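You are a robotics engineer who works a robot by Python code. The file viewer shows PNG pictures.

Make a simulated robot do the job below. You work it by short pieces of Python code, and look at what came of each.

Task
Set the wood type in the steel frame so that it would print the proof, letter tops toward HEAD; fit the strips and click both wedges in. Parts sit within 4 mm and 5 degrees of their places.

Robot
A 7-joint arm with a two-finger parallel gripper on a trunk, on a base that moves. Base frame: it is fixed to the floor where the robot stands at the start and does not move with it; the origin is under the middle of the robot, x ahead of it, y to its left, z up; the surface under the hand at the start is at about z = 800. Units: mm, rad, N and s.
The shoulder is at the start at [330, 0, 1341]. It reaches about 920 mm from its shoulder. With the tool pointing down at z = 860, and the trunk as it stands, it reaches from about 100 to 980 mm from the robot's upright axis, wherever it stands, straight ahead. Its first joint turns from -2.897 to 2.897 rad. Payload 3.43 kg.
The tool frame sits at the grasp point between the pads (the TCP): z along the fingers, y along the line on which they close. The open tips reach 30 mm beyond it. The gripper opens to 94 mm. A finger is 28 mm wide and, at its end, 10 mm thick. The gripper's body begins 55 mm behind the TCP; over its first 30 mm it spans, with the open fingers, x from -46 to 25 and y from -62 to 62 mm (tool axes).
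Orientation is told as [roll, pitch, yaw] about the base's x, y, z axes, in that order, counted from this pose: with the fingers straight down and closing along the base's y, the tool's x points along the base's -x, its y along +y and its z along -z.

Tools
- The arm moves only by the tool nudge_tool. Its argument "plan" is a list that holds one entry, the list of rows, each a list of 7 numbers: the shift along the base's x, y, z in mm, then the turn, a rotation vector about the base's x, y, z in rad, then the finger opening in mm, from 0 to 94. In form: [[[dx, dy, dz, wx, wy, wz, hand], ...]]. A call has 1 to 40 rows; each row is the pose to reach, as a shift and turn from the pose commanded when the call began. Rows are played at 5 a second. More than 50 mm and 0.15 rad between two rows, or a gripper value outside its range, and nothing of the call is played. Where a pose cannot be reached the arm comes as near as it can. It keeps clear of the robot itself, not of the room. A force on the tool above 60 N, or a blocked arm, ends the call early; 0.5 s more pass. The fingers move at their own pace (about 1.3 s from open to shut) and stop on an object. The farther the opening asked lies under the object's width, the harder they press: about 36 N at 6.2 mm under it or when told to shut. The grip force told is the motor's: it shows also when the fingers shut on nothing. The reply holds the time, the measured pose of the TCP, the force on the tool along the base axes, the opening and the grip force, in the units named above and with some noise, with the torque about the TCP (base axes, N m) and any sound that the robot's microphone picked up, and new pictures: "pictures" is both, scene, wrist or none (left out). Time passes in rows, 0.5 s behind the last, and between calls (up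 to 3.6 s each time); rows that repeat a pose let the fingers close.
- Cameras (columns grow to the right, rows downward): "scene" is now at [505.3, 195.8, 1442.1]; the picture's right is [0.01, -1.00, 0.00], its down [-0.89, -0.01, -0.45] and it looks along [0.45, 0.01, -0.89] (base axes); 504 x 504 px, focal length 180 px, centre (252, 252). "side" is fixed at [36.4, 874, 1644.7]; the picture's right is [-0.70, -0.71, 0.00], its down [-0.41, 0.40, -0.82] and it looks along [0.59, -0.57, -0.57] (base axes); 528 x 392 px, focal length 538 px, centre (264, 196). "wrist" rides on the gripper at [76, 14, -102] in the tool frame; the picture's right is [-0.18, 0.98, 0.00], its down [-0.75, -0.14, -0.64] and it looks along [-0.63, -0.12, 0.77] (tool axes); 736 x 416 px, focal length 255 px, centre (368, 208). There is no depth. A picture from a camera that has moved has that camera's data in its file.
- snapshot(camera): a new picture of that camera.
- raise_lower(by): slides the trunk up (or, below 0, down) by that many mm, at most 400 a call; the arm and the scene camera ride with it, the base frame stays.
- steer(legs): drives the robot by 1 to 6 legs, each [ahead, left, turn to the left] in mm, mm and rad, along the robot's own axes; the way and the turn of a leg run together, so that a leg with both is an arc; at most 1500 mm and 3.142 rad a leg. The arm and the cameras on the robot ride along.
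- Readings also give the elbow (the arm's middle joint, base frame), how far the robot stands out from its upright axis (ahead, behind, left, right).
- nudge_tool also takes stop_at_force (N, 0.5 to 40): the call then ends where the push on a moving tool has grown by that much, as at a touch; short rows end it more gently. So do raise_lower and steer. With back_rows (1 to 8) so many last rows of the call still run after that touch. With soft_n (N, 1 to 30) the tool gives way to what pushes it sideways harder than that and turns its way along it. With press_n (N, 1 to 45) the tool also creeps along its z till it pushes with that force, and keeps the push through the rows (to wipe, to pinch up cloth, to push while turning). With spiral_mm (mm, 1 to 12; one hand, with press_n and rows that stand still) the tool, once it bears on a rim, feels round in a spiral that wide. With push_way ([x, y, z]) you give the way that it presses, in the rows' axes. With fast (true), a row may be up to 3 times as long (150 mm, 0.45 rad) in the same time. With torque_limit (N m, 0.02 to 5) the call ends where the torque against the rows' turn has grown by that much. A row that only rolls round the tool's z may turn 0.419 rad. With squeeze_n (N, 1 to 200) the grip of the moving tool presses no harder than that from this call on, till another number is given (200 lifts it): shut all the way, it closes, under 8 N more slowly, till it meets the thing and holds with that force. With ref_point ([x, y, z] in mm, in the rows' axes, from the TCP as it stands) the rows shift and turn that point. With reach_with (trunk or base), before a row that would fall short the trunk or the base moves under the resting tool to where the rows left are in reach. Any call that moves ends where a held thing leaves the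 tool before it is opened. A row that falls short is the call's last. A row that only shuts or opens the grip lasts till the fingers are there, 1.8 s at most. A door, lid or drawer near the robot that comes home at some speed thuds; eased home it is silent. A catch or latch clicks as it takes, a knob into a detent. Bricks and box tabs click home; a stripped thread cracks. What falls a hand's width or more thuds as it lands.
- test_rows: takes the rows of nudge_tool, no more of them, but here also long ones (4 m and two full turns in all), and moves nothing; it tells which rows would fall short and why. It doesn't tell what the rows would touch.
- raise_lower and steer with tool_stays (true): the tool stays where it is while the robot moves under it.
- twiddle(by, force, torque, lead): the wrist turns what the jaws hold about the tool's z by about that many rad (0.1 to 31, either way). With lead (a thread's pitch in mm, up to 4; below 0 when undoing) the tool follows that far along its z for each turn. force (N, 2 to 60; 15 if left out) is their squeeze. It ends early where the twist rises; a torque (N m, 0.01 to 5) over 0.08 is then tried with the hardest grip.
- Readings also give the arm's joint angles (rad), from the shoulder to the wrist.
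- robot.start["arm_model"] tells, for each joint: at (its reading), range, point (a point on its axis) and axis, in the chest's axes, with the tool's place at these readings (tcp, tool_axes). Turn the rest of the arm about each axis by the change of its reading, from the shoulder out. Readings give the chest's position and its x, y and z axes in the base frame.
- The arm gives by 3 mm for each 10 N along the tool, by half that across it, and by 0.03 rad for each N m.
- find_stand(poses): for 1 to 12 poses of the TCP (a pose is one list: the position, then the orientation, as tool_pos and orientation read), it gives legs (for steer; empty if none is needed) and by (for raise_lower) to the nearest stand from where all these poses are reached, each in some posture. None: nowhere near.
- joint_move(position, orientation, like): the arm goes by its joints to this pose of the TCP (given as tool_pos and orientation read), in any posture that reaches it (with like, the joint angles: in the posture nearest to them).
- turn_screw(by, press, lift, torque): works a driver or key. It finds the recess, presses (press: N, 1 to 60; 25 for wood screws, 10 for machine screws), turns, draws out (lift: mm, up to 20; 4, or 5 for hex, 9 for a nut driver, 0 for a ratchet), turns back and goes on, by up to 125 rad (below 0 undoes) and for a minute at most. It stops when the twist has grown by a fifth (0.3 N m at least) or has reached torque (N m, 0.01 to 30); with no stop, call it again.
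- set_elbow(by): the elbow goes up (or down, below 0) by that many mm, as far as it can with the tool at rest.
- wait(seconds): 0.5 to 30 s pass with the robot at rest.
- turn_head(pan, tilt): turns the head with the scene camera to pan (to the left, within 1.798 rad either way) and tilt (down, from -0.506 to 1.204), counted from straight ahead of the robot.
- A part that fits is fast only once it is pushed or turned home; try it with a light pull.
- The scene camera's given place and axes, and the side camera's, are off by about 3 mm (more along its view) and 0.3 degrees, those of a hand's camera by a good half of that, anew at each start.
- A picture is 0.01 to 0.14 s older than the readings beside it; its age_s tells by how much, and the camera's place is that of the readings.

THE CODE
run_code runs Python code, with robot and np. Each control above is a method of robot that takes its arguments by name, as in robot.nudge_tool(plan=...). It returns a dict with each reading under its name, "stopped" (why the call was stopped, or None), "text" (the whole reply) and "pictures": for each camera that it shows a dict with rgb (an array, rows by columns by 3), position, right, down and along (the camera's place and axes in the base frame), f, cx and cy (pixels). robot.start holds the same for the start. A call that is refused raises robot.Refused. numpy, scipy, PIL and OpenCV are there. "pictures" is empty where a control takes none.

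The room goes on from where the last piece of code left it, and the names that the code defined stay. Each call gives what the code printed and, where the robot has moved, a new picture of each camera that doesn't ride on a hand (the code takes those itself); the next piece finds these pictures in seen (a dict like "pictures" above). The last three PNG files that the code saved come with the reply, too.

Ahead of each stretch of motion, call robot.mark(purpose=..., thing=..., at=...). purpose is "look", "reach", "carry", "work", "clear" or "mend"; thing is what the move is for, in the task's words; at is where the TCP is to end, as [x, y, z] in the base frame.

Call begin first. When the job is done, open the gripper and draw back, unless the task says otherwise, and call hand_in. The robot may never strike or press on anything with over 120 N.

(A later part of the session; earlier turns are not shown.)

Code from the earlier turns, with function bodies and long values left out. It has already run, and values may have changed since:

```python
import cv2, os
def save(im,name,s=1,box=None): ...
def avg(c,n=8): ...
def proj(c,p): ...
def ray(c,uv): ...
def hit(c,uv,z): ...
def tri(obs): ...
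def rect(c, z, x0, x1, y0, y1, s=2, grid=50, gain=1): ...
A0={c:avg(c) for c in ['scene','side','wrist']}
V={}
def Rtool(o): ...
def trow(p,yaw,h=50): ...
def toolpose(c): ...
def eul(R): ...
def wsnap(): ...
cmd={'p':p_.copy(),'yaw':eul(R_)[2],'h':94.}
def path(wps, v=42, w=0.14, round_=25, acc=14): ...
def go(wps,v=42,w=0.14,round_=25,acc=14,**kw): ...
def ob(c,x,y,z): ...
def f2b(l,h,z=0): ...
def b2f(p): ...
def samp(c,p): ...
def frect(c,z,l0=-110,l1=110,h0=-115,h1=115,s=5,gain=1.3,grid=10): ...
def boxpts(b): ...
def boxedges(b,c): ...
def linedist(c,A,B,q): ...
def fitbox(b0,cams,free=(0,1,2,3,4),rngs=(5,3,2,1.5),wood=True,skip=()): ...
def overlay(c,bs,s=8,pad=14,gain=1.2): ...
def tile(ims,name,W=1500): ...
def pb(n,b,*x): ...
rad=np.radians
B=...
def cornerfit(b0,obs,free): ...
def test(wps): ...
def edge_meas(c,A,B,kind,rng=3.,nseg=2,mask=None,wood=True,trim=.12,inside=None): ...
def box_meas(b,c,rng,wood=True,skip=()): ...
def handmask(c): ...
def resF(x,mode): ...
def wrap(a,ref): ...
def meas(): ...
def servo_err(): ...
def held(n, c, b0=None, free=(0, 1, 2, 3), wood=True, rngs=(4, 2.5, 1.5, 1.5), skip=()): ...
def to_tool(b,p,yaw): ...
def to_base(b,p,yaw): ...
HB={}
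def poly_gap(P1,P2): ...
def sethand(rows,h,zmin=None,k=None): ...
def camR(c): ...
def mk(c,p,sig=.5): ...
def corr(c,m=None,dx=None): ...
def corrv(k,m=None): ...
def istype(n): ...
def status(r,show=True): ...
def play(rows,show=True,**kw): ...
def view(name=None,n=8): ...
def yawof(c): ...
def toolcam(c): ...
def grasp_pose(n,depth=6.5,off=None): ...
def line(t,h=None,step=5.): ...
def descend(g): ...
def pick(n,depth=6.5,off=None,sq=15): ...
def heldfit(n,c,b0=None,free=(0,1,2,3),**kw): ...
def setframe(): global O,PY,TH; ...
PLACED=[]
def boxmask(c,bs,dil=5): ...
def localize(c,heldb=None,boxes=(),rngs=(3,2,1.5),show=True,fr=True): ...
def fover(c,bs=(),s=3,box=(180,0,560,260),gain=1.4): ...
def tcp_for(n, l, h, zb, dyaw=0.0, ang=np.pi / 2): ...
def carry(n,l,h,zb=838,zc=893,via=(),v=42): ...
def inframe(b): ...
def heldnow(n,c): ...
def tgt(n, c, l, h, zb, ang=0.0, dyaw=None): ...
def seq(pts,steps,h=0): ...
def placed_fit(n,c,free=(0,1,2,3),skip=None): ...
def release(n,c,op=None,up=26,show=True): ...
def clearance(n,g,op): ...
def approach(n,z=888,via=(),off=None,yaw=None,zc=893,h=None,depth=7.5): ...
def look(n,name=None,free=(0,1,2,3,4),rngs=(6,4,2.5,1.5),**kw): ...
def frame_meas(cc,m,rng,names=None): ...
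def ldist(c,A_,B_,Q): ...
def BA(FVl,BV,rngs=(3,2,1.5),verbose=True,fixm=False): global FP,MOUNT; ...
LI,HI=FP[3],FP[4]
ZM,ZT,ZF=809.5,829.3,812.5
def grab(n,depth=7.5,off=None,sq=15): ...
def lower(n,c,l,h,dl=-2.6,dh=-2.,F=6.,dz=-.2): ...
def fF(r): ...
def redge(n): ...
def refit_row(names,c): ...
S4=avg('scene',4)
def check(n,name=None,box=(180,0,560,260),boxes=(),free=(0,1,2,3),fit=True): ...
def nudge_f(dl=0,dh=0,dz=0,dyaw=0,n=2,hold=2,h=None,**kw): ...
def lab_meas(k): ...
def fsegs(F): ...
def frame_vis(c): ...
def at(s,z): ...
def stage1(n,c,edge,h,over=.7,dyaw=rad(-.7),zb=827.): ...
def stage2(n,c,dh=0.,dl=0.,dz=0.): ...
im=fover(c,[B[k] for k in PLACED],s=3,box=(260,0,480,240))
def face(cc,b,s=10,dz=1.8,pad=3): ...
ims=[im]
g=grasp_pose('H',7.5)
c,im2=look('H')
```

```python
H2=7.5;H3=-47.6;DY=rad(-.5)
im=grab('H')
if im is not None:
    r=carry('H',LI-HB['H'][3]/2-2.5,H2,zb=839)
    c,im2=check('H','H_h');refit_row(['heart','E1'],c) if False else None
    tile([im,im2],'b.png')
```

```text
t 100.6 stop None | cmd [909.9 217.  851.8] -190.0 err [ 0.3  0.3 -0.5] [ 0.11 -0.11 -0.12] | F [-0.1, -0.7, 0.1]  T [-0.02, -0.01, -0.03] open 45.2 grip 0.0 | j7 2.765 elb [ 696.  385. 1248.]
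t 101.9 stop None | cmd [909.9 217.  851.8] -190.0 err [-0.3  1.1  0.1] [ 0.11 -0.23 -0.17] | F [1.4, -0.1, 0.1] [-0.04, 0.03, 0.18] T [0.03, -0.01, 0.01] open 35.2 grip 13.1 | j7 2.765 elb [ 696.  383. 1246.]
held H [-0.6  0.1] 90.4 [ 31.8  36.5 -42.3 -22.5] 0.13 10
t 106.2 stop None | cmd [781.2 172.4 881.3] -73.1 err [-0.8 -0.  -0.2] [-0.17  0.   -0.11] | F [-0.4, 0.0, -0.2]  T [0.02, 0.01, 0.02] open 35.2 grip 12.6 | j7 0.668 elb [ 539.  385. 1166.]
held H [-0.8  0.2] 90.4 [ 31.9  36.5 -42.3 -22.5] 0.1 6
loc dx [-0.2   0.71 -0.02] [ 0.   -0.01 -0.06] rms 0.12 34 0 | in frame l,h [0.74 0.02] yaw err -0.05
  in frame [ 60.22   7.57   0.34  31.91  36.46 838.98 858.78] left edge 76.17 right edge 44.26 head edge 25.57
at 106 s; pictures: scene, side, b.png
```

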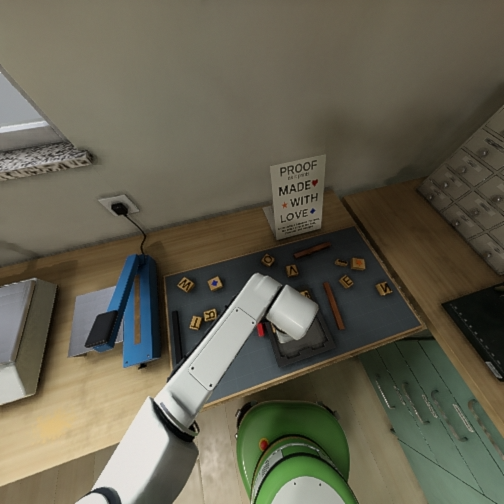

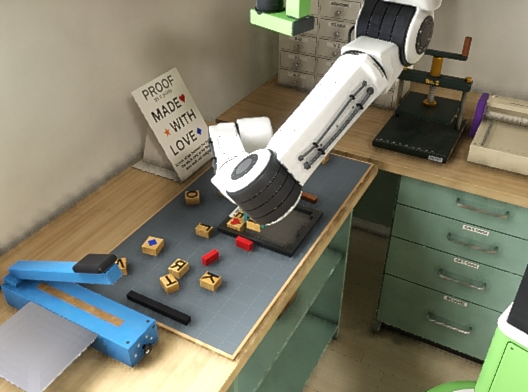

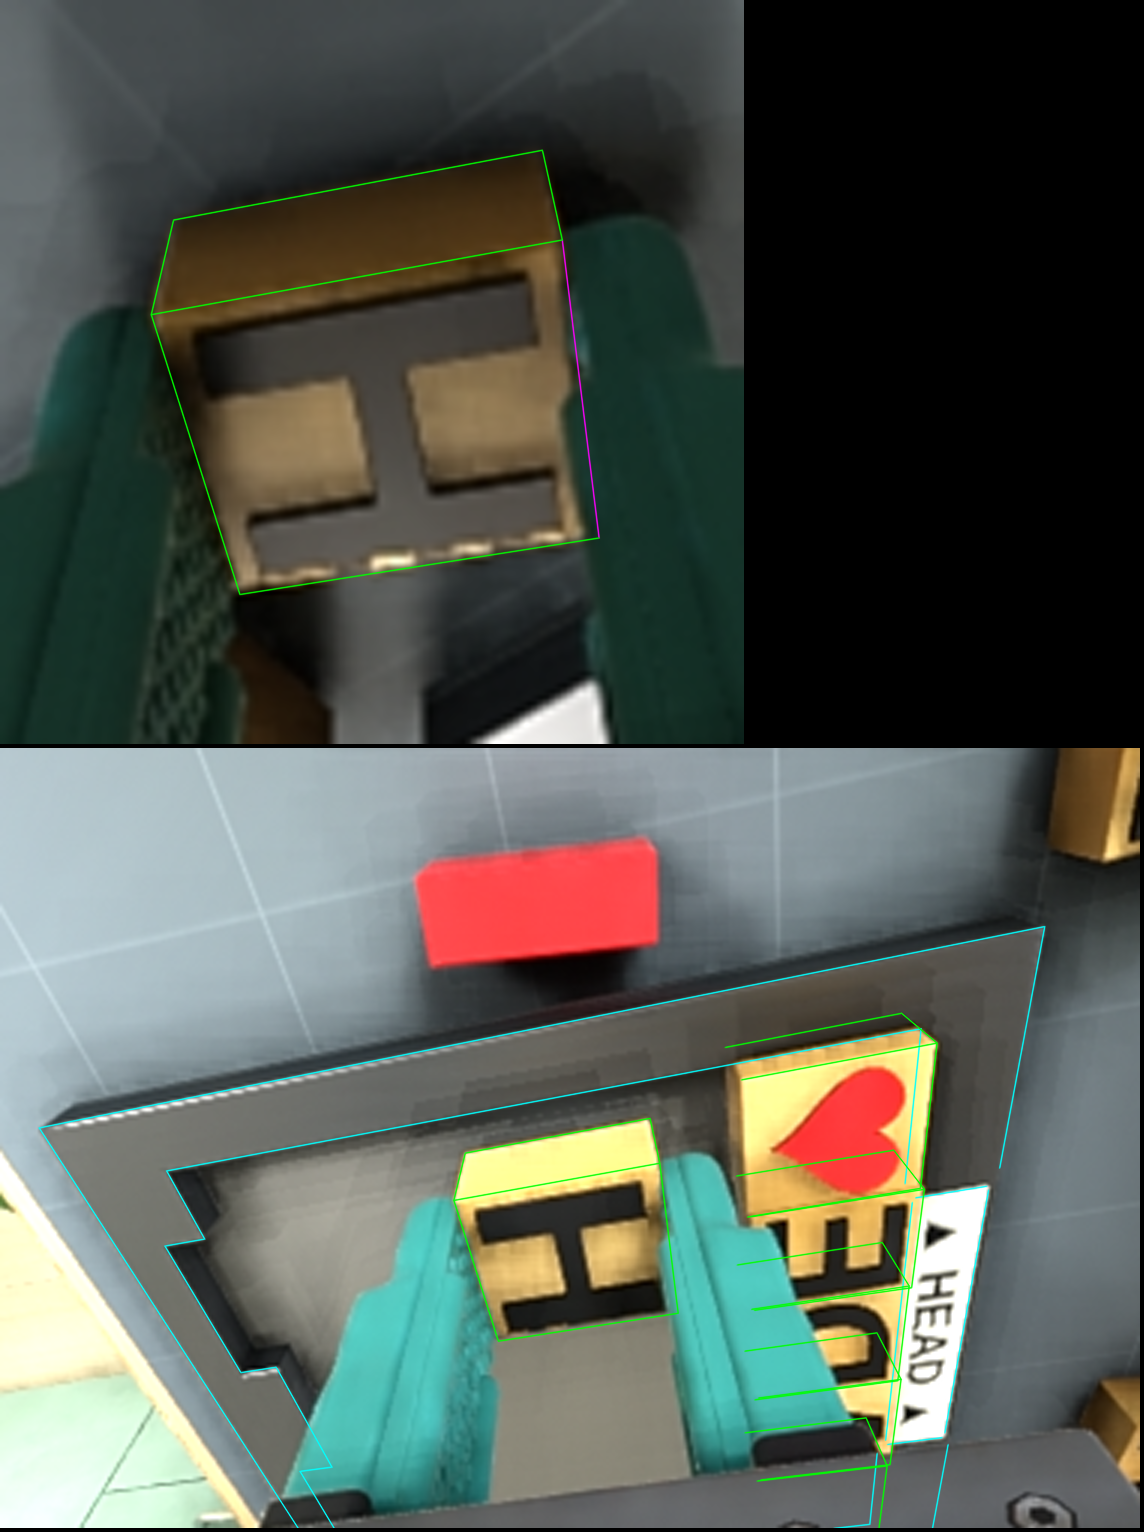

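```python
def lower(n,c,l,h,dl=-2.6,dh=0.,F=6.,dz=0.,dyaw=None):
    dyaw=np.clip(-(HB[n][2]-np.pi/2)+rad(.1),rad(-.8),0) if dyaw is None else dyaw
    z0=cmd['p'][2]+HB[n][5]
    pts=[tgt(n,c,l+dl,h+dh,z0-4.5,dyaw=dyaw),tgt(n,c,l+dl,h+dh,ZF+1.5,dyaw=dyaw),tgt(n,c,l-.8,h,ZF+.6,dyaw=dyaw),tgt(n,c,l,h,ZF+dz,dyaw=dyaw)]
    rows=seq(pts,[5.5,5,1.6,1.5]);r=play(rows+[rows[-1]],stop_at_force=F);fF(r);return r
cc=corrv('E1_a')
for n in ['T','R','K']:
    B[n],e,k=fitbox(B[n],[cc],free=(0,1,2,3),rngs=(8,5,3,1.5));pb(n,B[n],e,k)
r=lower('H',c,LI-HB['H'][3]/2+.5,H2)
c,im=check('H','H_p',fit=False)
f=inframe(heldnow('H',c))
if not r['stopped'] and abs(f[1]-H2)<1:
    c=release('H',c);B['H']=placed_fit('H',c,free=(0,1,2));im=fover(c,[B['H']])
    r=approach('T');c,im2=look('T');tile([im,im2],'a.png');save(np.clip(c['rgb']*1.2,0,255),'b.png',1.6)
else: tile([im],'a.png')
```

```text
T [786.6 428.9] 170.7 [ 26.5  36.  809.5 829.3] 0.22 15
R [810.2 385.9] -74.0 [ 28.2  36.  809.5 829.3] 0.17 12
K [729.6 361.1] 16.8 [ 28.9  36.  809.5 829.3] 0.2 16
t 108.4 stop None | cmd [780.6 174.3 854.8] -73.3 err [ 0.3 -0.8  0.4] [-0.17  0.    0.13] | F [0.0, -0.6, -0.1]  T [-0.07, 0.0, 0.0] open 35.2 grip 12.7 | j7 0.691 elb [ 539.  380. 1162.]
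  force l,h,z [-0.6 -0.2 -0.1]
loc dx [0.18 0.47 0.22] [-0.01  0.    0.02] rms 0.12 30 0 | in frame l,h [0.39 0.31] yaw err 0.02
  in frame [ 61.83   7.79   0.18  31.91  36.46 812.72 832.52] left edge 77.78 right edge 45.87 head edge 25.79
t 110.2 stop None | cmd [780.6 174.3 880.8] -73.3 err [ 0.3 -0.3  0.4] [-0.17  0.    0.07] | F [-0.7, 0.3, -0.1]  T [-0.01, 0.01, 0.0] open 45.1 grip 0.1 | j7 0.67 elb [ 539.  386. 1169.]
loc dx [ 0.52 -0.16  0.  ] [-0.01 -0.01  0.  ] rms 0.08 30 0 | in frame l,h [-0.31  0.45] yaw err 0.08
  placed H [61.81  7.56 -0.28 31.91 36.46] L 77.77 R 45.86 head 25.56 rms 0.04 8
t 114.9 stop None | cmd [786.9 430.5 888. ] 80.7 err [-0.8  1.1 -0.1] [0.06 0.23 0.1 ] | F [0.1, -0.1, 0.8]  T [-0.01, 0.04, -0.01] open 45.1 grip 0.0 | j7 -0.951 elb [ 472.  321. 1090.]
T [786.  429.5] 169.4 [ 27.3  36.3 809.5 829.3] 0.09 12
   shift [-0.6  0.6] -1.3
   finger room {('R', -1): 4.2}
at 115 s; pictures: scene, side, a.png, b.png
```

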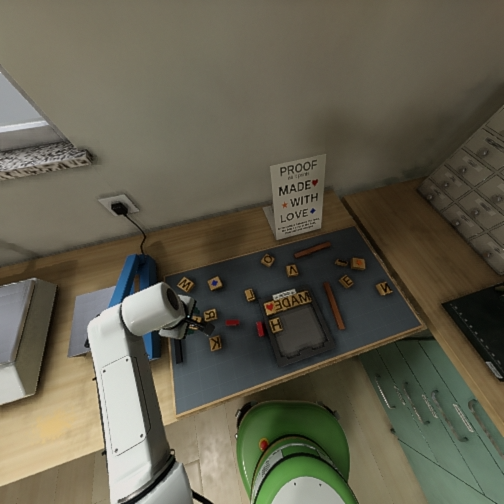

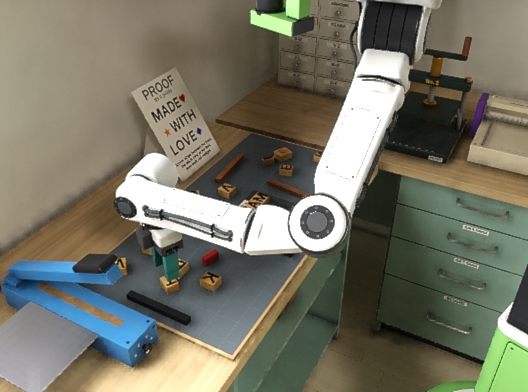

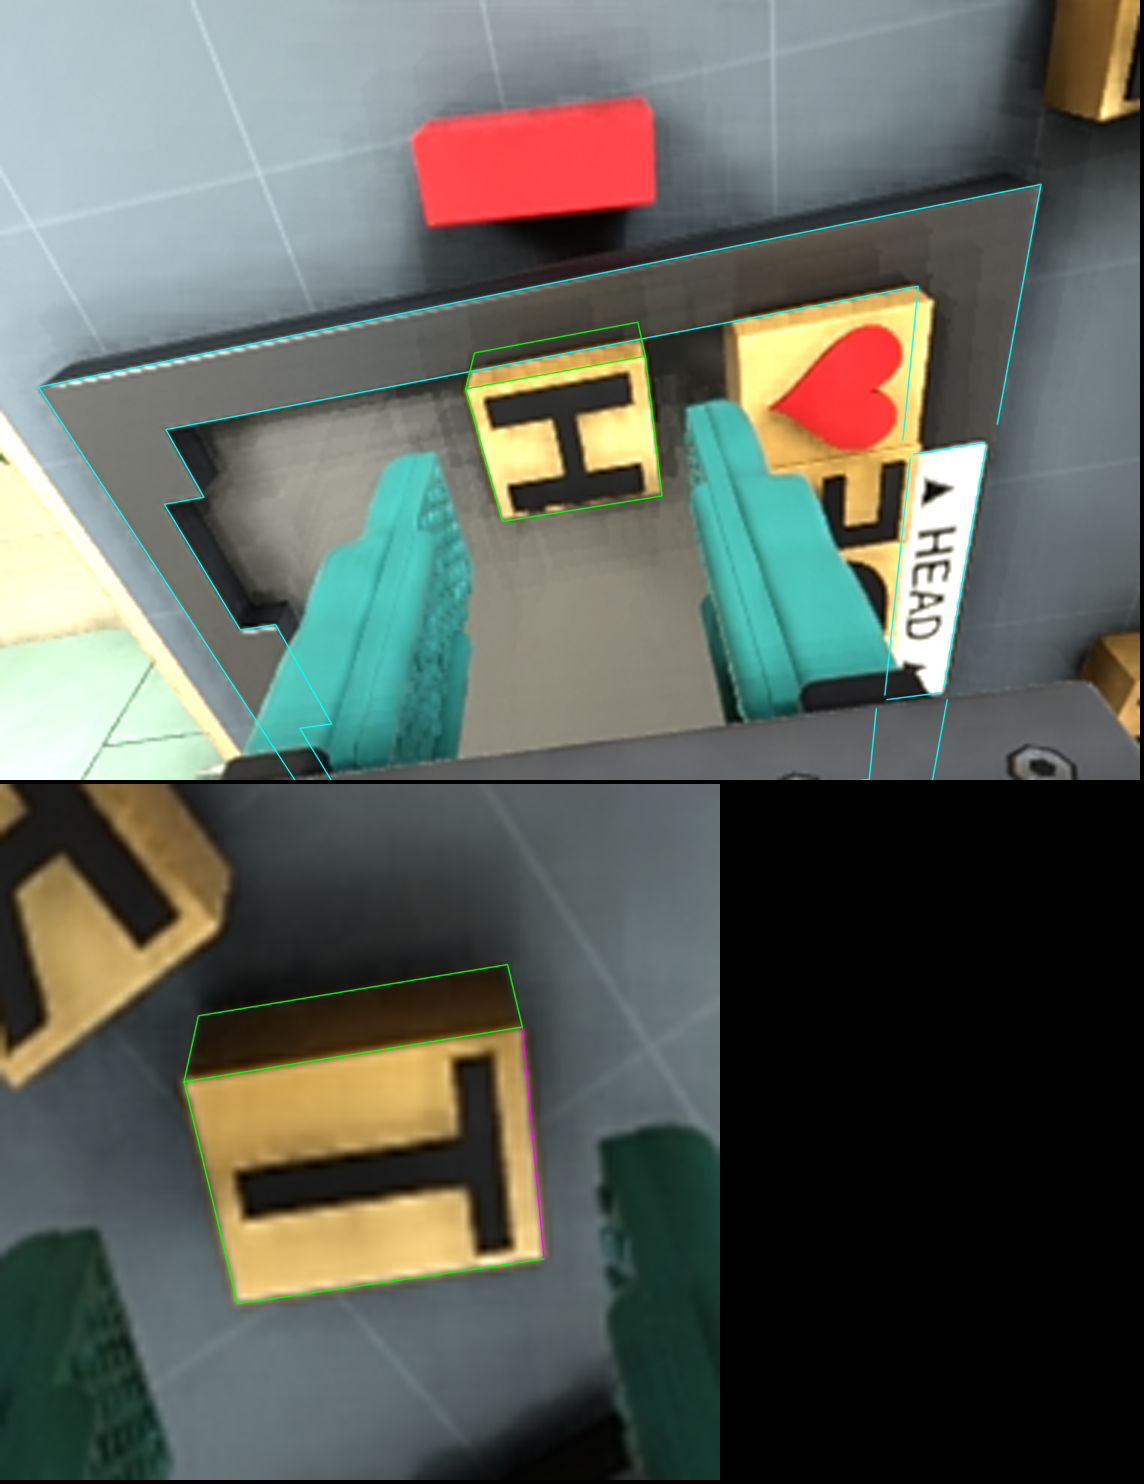

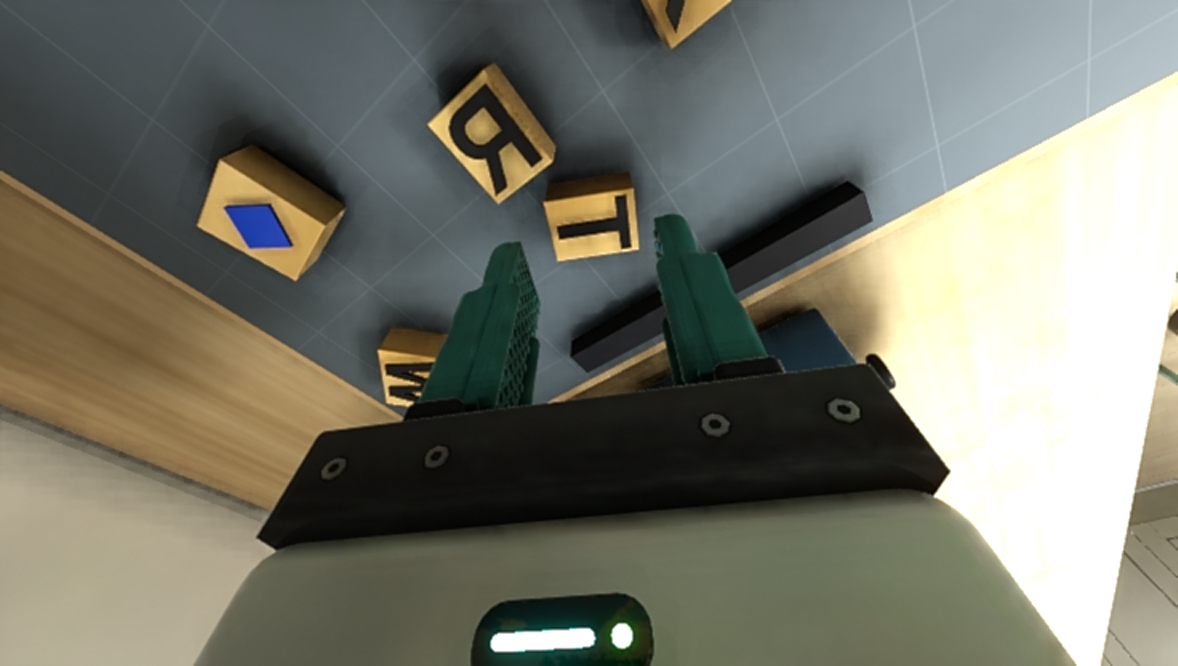

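```python
S4c=dict(S4);S4c['mask']=None
im=grab('T')
if im is not None:
    r=carry('T',redge('H')-HB['T'][3]/2-2.5,H2,zb=839)
    c,im2=check('T','T_h');B['H']=placed_fit('H',c,free=(0,1,2))
    tile([im,im2],'a.png')
tile([rect(corrv('v1'),829.3,960,1030,-175,-50,8,grid=10,gain=1.4),rect(corrv('A_a'),829.3,960,1030,-175,-50,8,grid=10,gain=1.4)],'b.png',1100)
tile([rect(dict(A0['side']),829.3,960,1030,-175,-50,8,grid=10,gain=1.6),rect(S4,829.3,960,1030,-175,-50,8,grid=10,gain=1.8)],'c.png',1100)
```

```text
t 116.9 stop None | cmd [786.2 430.7 851.8] 79.4 err [-0.1  0.9  1. ] [0.17 0.17 0.26] | F [-0.8, 0.2, 0.9]  T [-0.01, 0.02, 0.0] open 45.1 grip 0.0 | j7 -0.897 elb [ 476.  311. 1077.]
t 118.1 stop None | cmd [786.2 430.7 851.8] 79.4 err [0.2 0.5 1.1] [ 0.17  0.4  -0.2 ] | F [-0.2, 0.0, 1.5] [-0.08, 0.13, 0.4] T [-0.03, 0.06, 0.0] open 35.4 grip 13.6 | j7 -0.89 elb [ 479.  309. 1081.]
held T [-1.1  0.1] 90.6 [ 27.   36.3 -42.3 -22.5] 0.2 11
t 123.4 stop None | cmd [790.  143.8 881.3] -73.1 err [-0.2 -0.9  0.9] [0.   0.23 0.17] | F [0.1, -0.7, 0.3]  T [0.01, -0.01, -0.01] open 35.3 grip 13.5 | j7 0.569 elb [ 566.  380. 1157.]
held T [-1.5  0.1] 90.3 [ 27.   36.3 -42.3 -22.5] 0.13 8
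loc dx [ 0.13 -0.32  0.4 ] [-0.01 -0.    0.02] rms 0.12 39 0 | in frame l,h [-0.34  0.03] yaw err 0.08
  in frame [ 29.82   7.57   0.35  26.99  36.3  839.4  859.2 ] left edge 43.31 right edge 16.32 head edge 25.57
  placed H [61.96  7.72 -0.4  31.91 36.46] L 77.92 R 46.01 head 25.72 rms 0.29 8
at 123 s; pictures: scene, side, a.png, b.png, c.png
```

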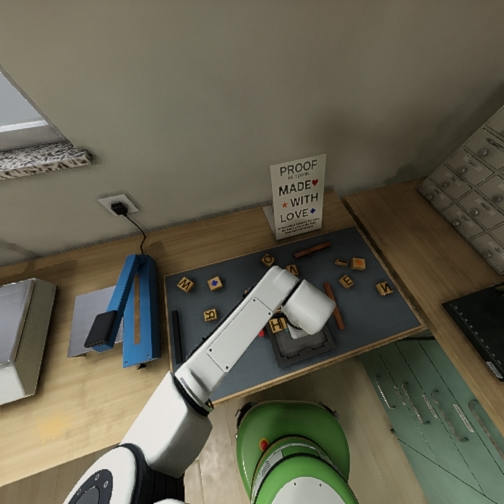

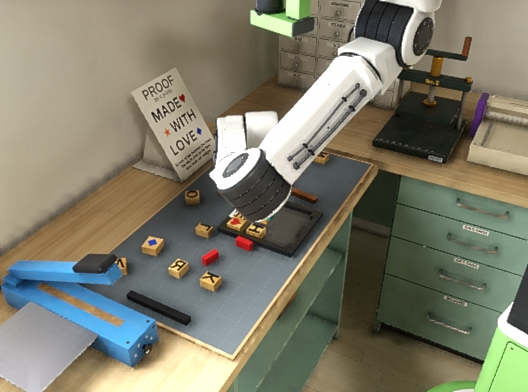

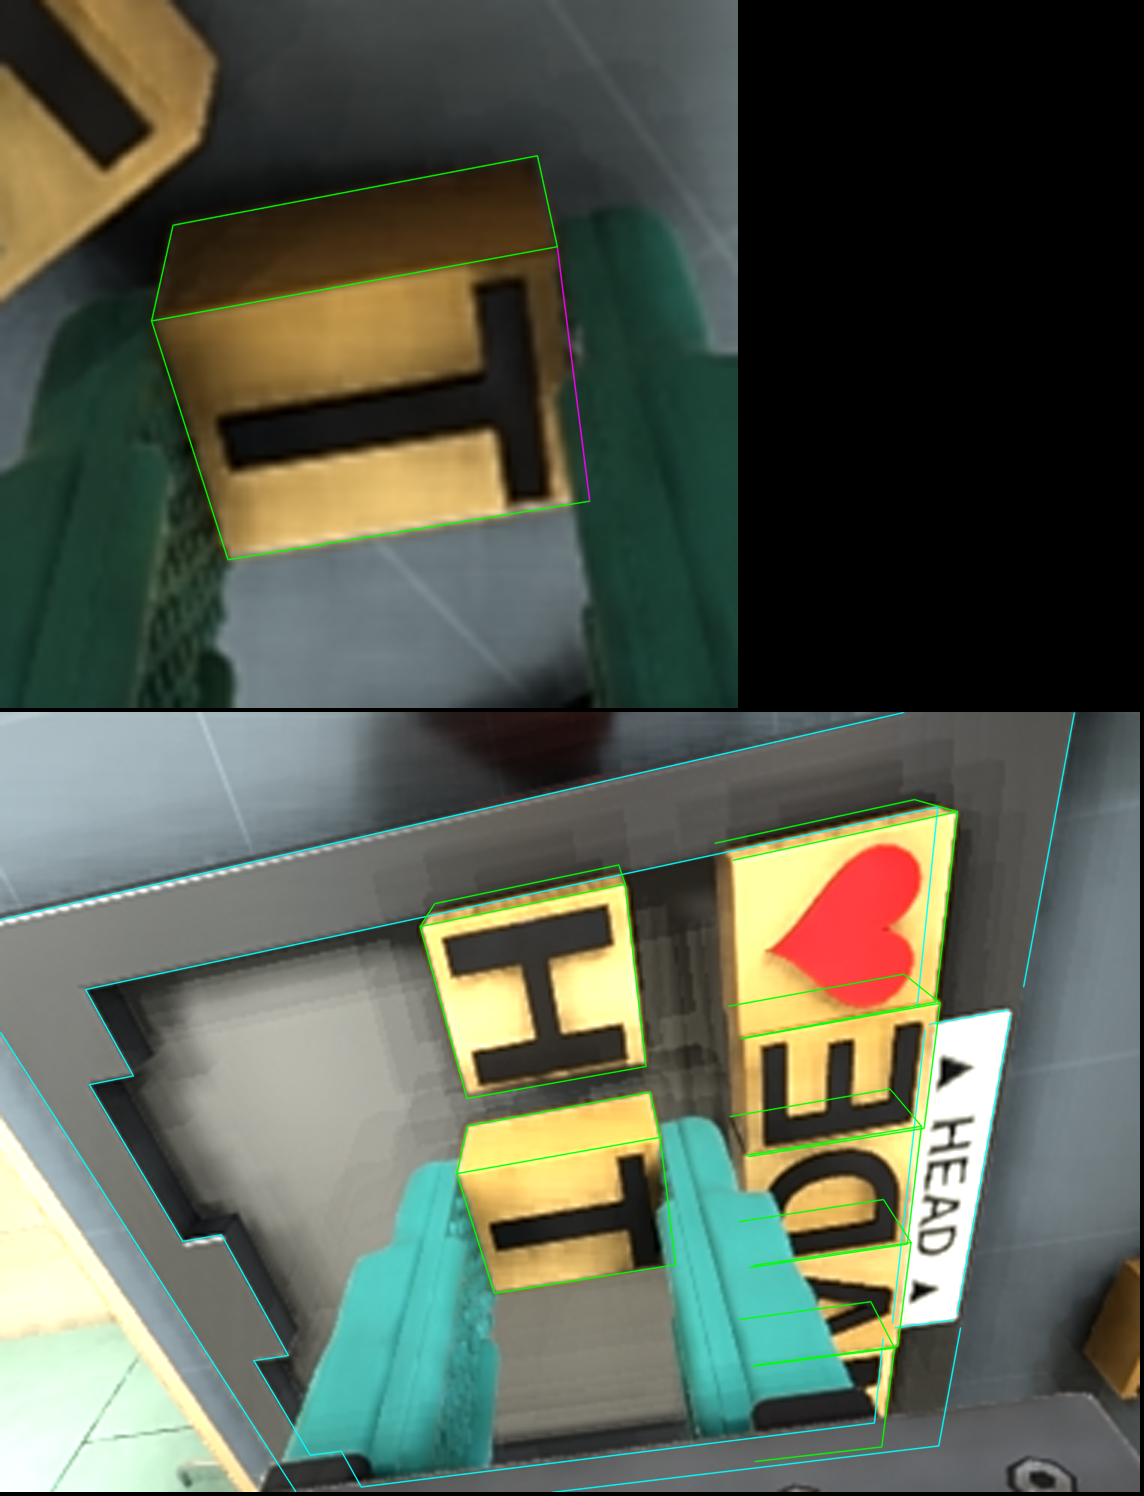

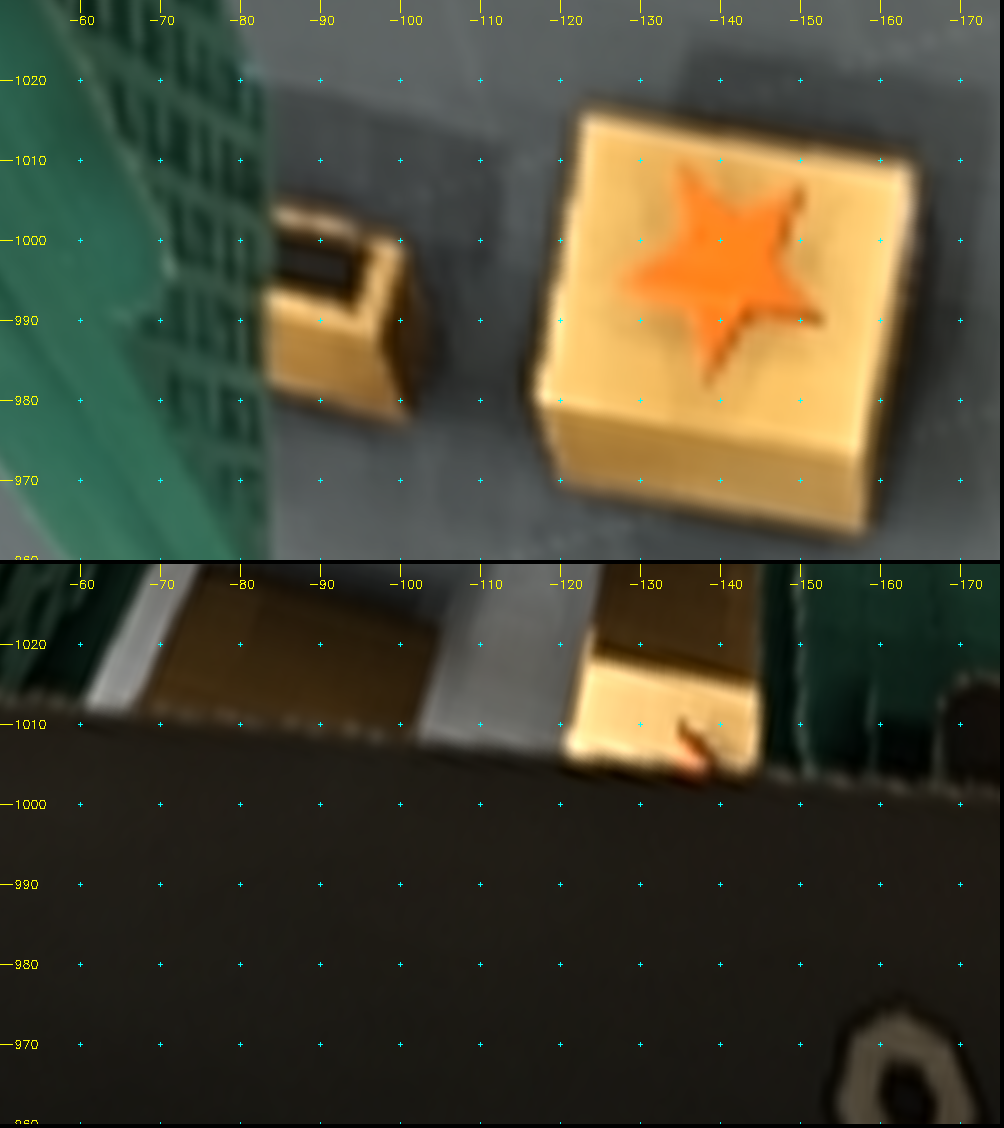

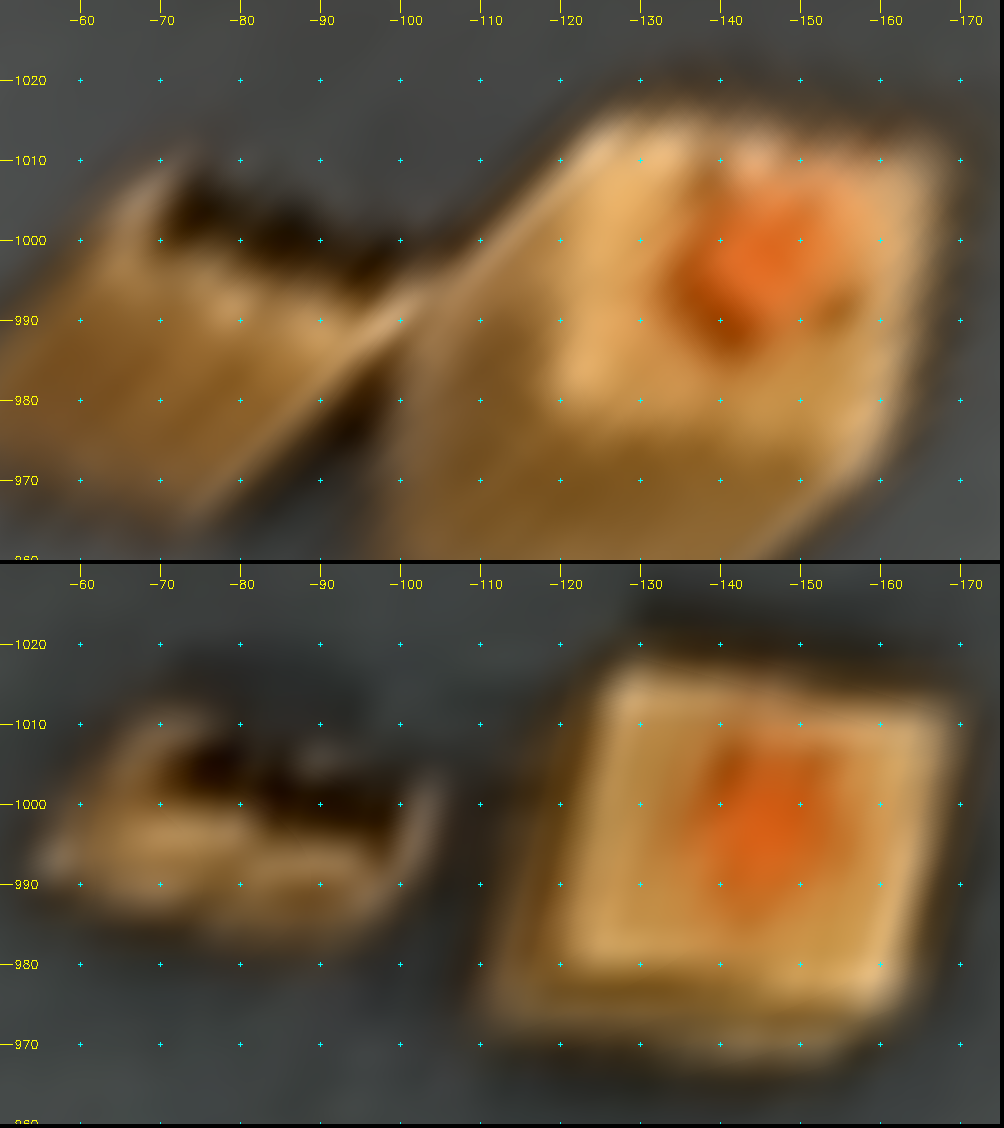

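```python
def setdown(n,c,row,h,over=.7,op=None,dz=0.):
    edge=redge(row[-1]) if row else LI
    r=lower(n,c,edge-HB[n][3]/2+over,h,dl=-2.3-over,dz=dz)
    c,im=check(n,n+'_p',fit=False);f=inframe(heldnow(n,c))
    if r['stopped'] or abs(f[1]-h)>1.0: print('HOLD');return False,im
    c=release(n,c,op=op);refit_row(row+[n],c);return True,fover(c,[B[k] for k in row+[n]])
B['I']=np.array([998.7,-81,rad(75),12,36.2,ZM,ZT])
ok,im=setdown('T',c,['H'],H2,op=43)
if ok:
    r=approach('I');c,im2=look('I');B['star'],e,k=fitbox(B['star'],[corr(c)],free=(0,1,2));pb('star',B['star'],e,k);print(clearance('I',grasp_pose('I',7.5),43));tile([im,im2],'a.png')
else: tile([im],'a.png')
```

```text
t 125.8 stop None | cmd [788.9 147.  854.8] -73.3 err [-0.  -1.1  0. ] [ 0.    0.11 -0.2 ] | F [0.6, -1.7, 1.0]  T [-0.08, 0.01, 0.05] open 35.3 grip 13.3 | j7 0.604 elb [ 563.  374. 1149.]
  force l,h,z [-1.8  0.1  1. ]
loc dx [0.13 0.04 0.24] [-0.   -0.    0.03] rms 0.13 33 0 | in frame l,h [0.   0.14] yaw err -0.2
  in frame [ 33.56   7.61  -0.17  26.99  36.3  812.74 832.54] left edge 47.05 right edge 20.06 head edge 25.61
t 127.6 stop None | cmd [788.9 147.  880.8] -73.3 err [-0.5  0.6  0. ] [ 0.    0.23 -0.09] | F [0.4, 0.4, 0.0]  T [0.01, -0.01, 0.01] open 43.0 grip 0.1 | j7 0.585 elb [ 564.  380. 1162.]
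loc dx [-0.15  0.61 -0.4 ] [-0.01  0.    0.08] rms 0.16 34 0 | in frame l,h [0.63 0.03] yaw err -0.13
  placed H [61.85  7.83 -0.35 31.91 36.46] L 77.81 R 45.89 head 25.83 rms 0.04 6
  placed T [33.08  7.59 -0.58 26.99 36.3 ] L 46.57 R 19.59 head 25.59 rms 0.07 6
t 130.2 stop None | cmd [1007.3  -83.3  888. ] -15.0 err [-0.3 -0.2 -0.3] [ 0.    0.34 -0.13] | F [-0.2, -0.2, 0.3]  T [0.02, -0.01, -0.01] open 43.0 grip 0.1 | j7 -0.452 elb [ 786.  164. 1070.]
I [999.4 -81.4] 73.5 [ 12.5  36.1 809.5 829.3] 0.09 12
   shift [ 0.7 -0.4] -1.5
   finger room {('star', -1): 3.3}
star [ 995.2 -140.6] 170.6 [ 41.8  36.7 809.5 829.3] 0.19 10
{('star', -1): 3.2}
at 130 s; pictures: scene, side, a.png
```

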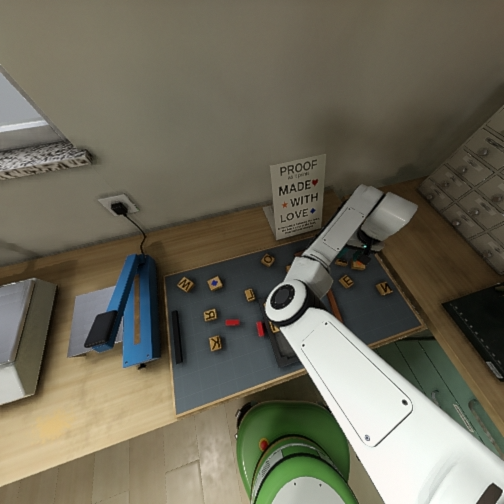

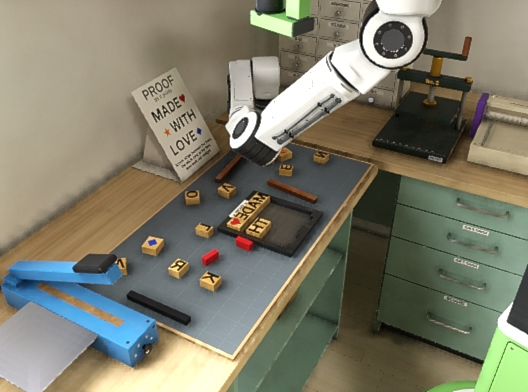

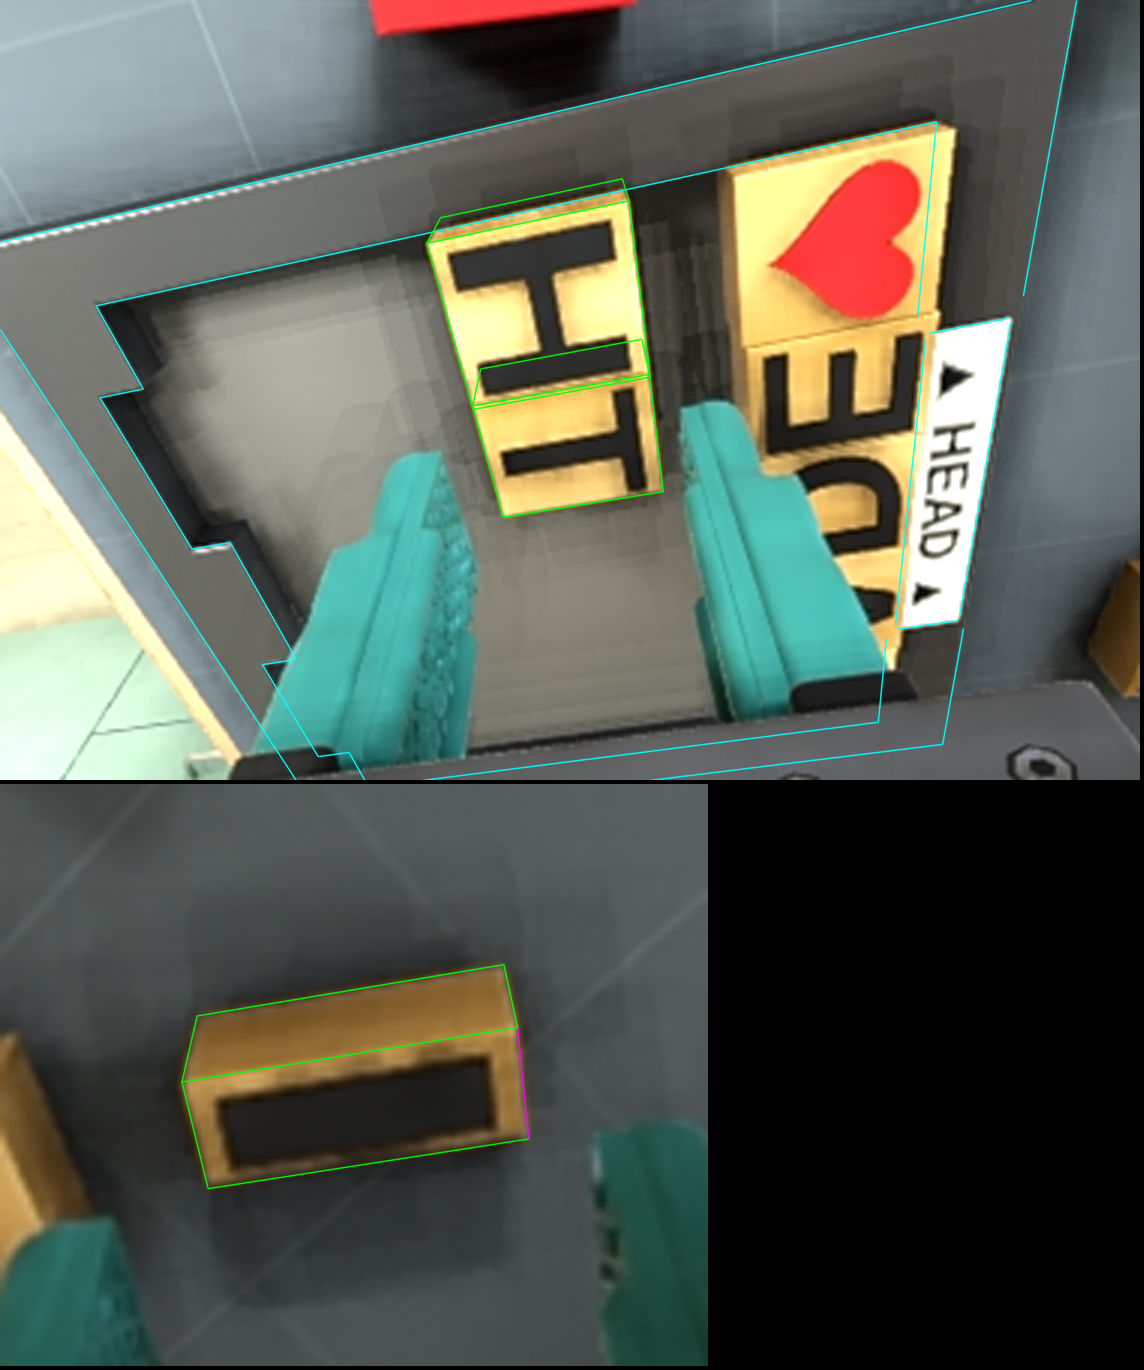

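```python
im=grab('I',off=-8.3)
if im is not None:
    r=carry('I',redge('T')-HB['I'][3]/2-2.5,H2,zb=839)
    c,im2=check('I','I_h');refit_row(['H','T'],c)
    tile([im,im2],'b.png')
```

```text
t 132.2 stop None | cmd [1007.4  -83.8  851.8] -16.5 err [ 0.3  0.8 -0.9] [ 0.17 -0.11  0.1 ] | F [0.5, -0.2, 0.0]  T [0.01, -0.01, 0.01] open 43.0 grip 0.0 | j7 -0.408 elb [ 778.  161. 1065.]
t 133.4 stop None | cmd [1007.4  -83.8  851.8] -16.5 err [ 0.6  0.9 -0.4] [ 0.17 -0.11  0.1 ] | F [-1.2, -1.0, 1.3] [-0.12, -0.03, 0.63] T [-0.01, 0.03, 0.01] open 35.1 grip 12.6 | j7 -0.407 elb [ 778.  161. 1065.]
held I [-8.6  0.1] 89.8 [ 12.7  36.1 -42.3 -22.5] 0.12 8
t 136.2 stop None | cmd [797.7 118.3 881.3] -73.1 err [ 0.8 -0.1  0. ] [-0.23  0.    0.  ] | F [0.4, 0.3, -0.1]  T [0.02, 0.01, 0.01] open 35.0 grip 14.5 | j7 0.525 elb [ 585.  366. 1142.]
held I [-8.8  0.1] 90.0 [ 12.6  36.1 -42.3 -22.5] 0.1 7
loc dx [0.29 0.4  0.1 ] [-0.01 -0.01 -0.01] rms 0.17 40 0 | in frame l,h [0.29 0.4 ] yaw err -0.12
  in frame [ 11.2    7.93  -0.07  12.63  36.15 839.1  858.9 ] left edge 17.52 right edge 4.88 head edge 25.93
  placed H [61.9   7.84 -0.27 31.91 36.46] L 77.86 R 45.94 head 25.84 rms 0.04 5
  placed T [32.94  7.62 -0.51 26.99 36.3 ] L 46.43 R 19.44 head 25.62 rms 0.08 6
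at 136 s; pictures: scene, side, b.png
```

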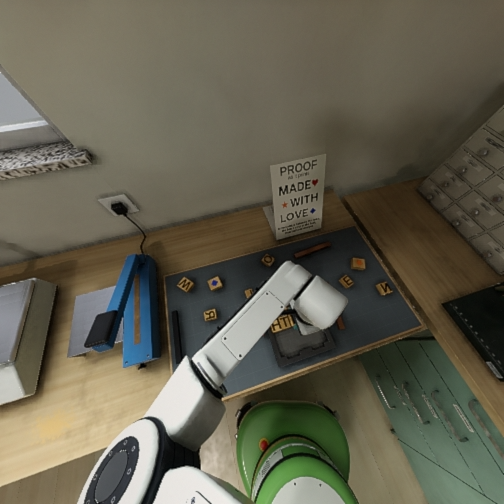

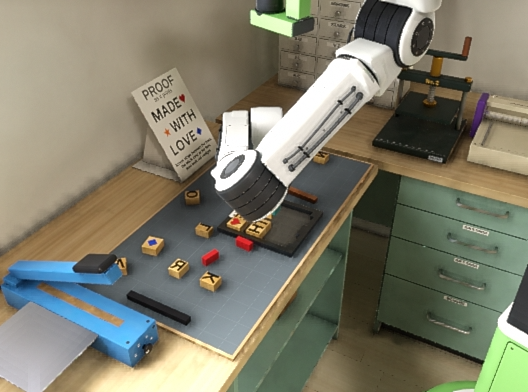

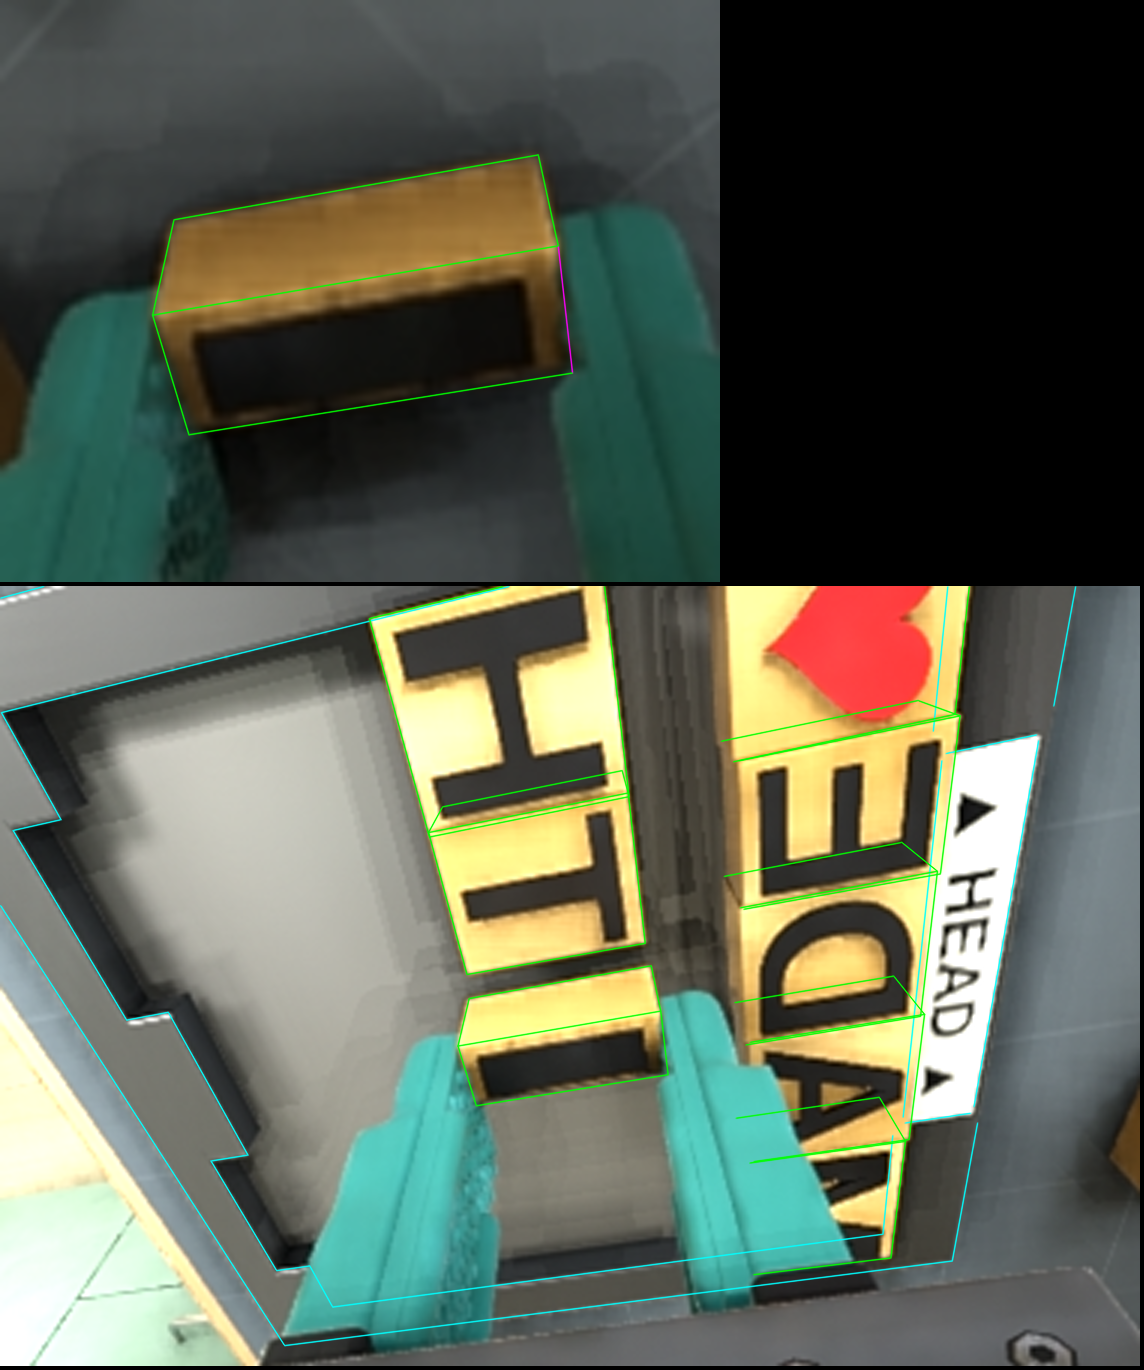

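```python
ok,im=setdown('I',c,['H','T'],H2,over=.4)
S5=avg('scene',6);D5=avg('side',6)
def crop(c,box,s,g=1.4,step=10):
    a=cv2.resize(np.clip(c['rgb'][box[1]:box[3],box[0]:box[2]]*g,0,255).astype(np.uint8),None,fx=s,fy=s,interpolation=cv2.INTER_CUBIC)
    for x in range(box[0],box[2],step): cv2.putText(a,str(x),((x-box[0])*s,10),0,.3,(255,255,0),1);cv2.line(a,((x-box[0])*s,0),((x-box[0])*s,5),(255,255,0))
    for y in range(box[1],box[3],step): cv2.putText(a,str(y),(6,(y-box[1])*s+3),0,.3,(255,255,0),1);cv2.line(a,(0,(y-box[1])*s),(5,(y-box[1])*s),(255,255,0))
    return a
tile([im],'a.png');tile([crop(S4,(80,240,200,380),5),crop(A0['side'],(0,240,170,380),5,1.1)],'b.png',1600)
```

```text
t 138.4 stop None | cmd [796.6 120.4 854.8] -72.9 err [-1.  -0.2  0.1] [-0.23  0.   -0.06] | F [0.2, 0.0, -0.2]  T [0.01, 0.01, -0.03] open 35.0 grip 14.0 | j7 0.546 elb [ 580.  364. 1135.]
  force l,h,z [-0.1  0.2 -0.2]
loc dx [0.47 0.3  0.28] [-0.02 -0.01 -0.13] rms 0.24 30 0 | in frame l,h [0.15 0.53] yaw err -0.14
  in frame [ 13.39   7.64   0.02  12.63  36.15 812.78 832.58] left edge 19.7 right edge 7.07 head edge 25.64
t 140.3 stop None | cmd [796.6 120.4 880.8] -72.9 err [0.2 0.6 0.1] [-0.06  0.   -0.06] | F [-0.2, -0.5, 0.7]  T [0.01, 0.03, 0.01] open 45.3 grip 0.1 | j7 0.524 elb [ 586.  368. 1146.]
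loc dx [0.62 0.28 0.44] [-0.04 -0.03 -0.03] rms 0.19 42 0 | in frame l,h [0.09 0.67] yaw err -0.17
  placed H [61.93  7.94 -0.27 31.91 36.46] L 77.88 R 45.97 head 25.94 rms 0.05 5
  placed T [32.93  7.72 -0.3  26.99 36.3 ] L 46.43 R 19.44 head 25.72 rms 0.11 4
  placed I [13.33  7.36 -0.16 12.63 36.15] L 19.65 R 7.01 head 25.36 rms 0.13 6
at 140 s; pictures: scene, side, a.png, b.png
```

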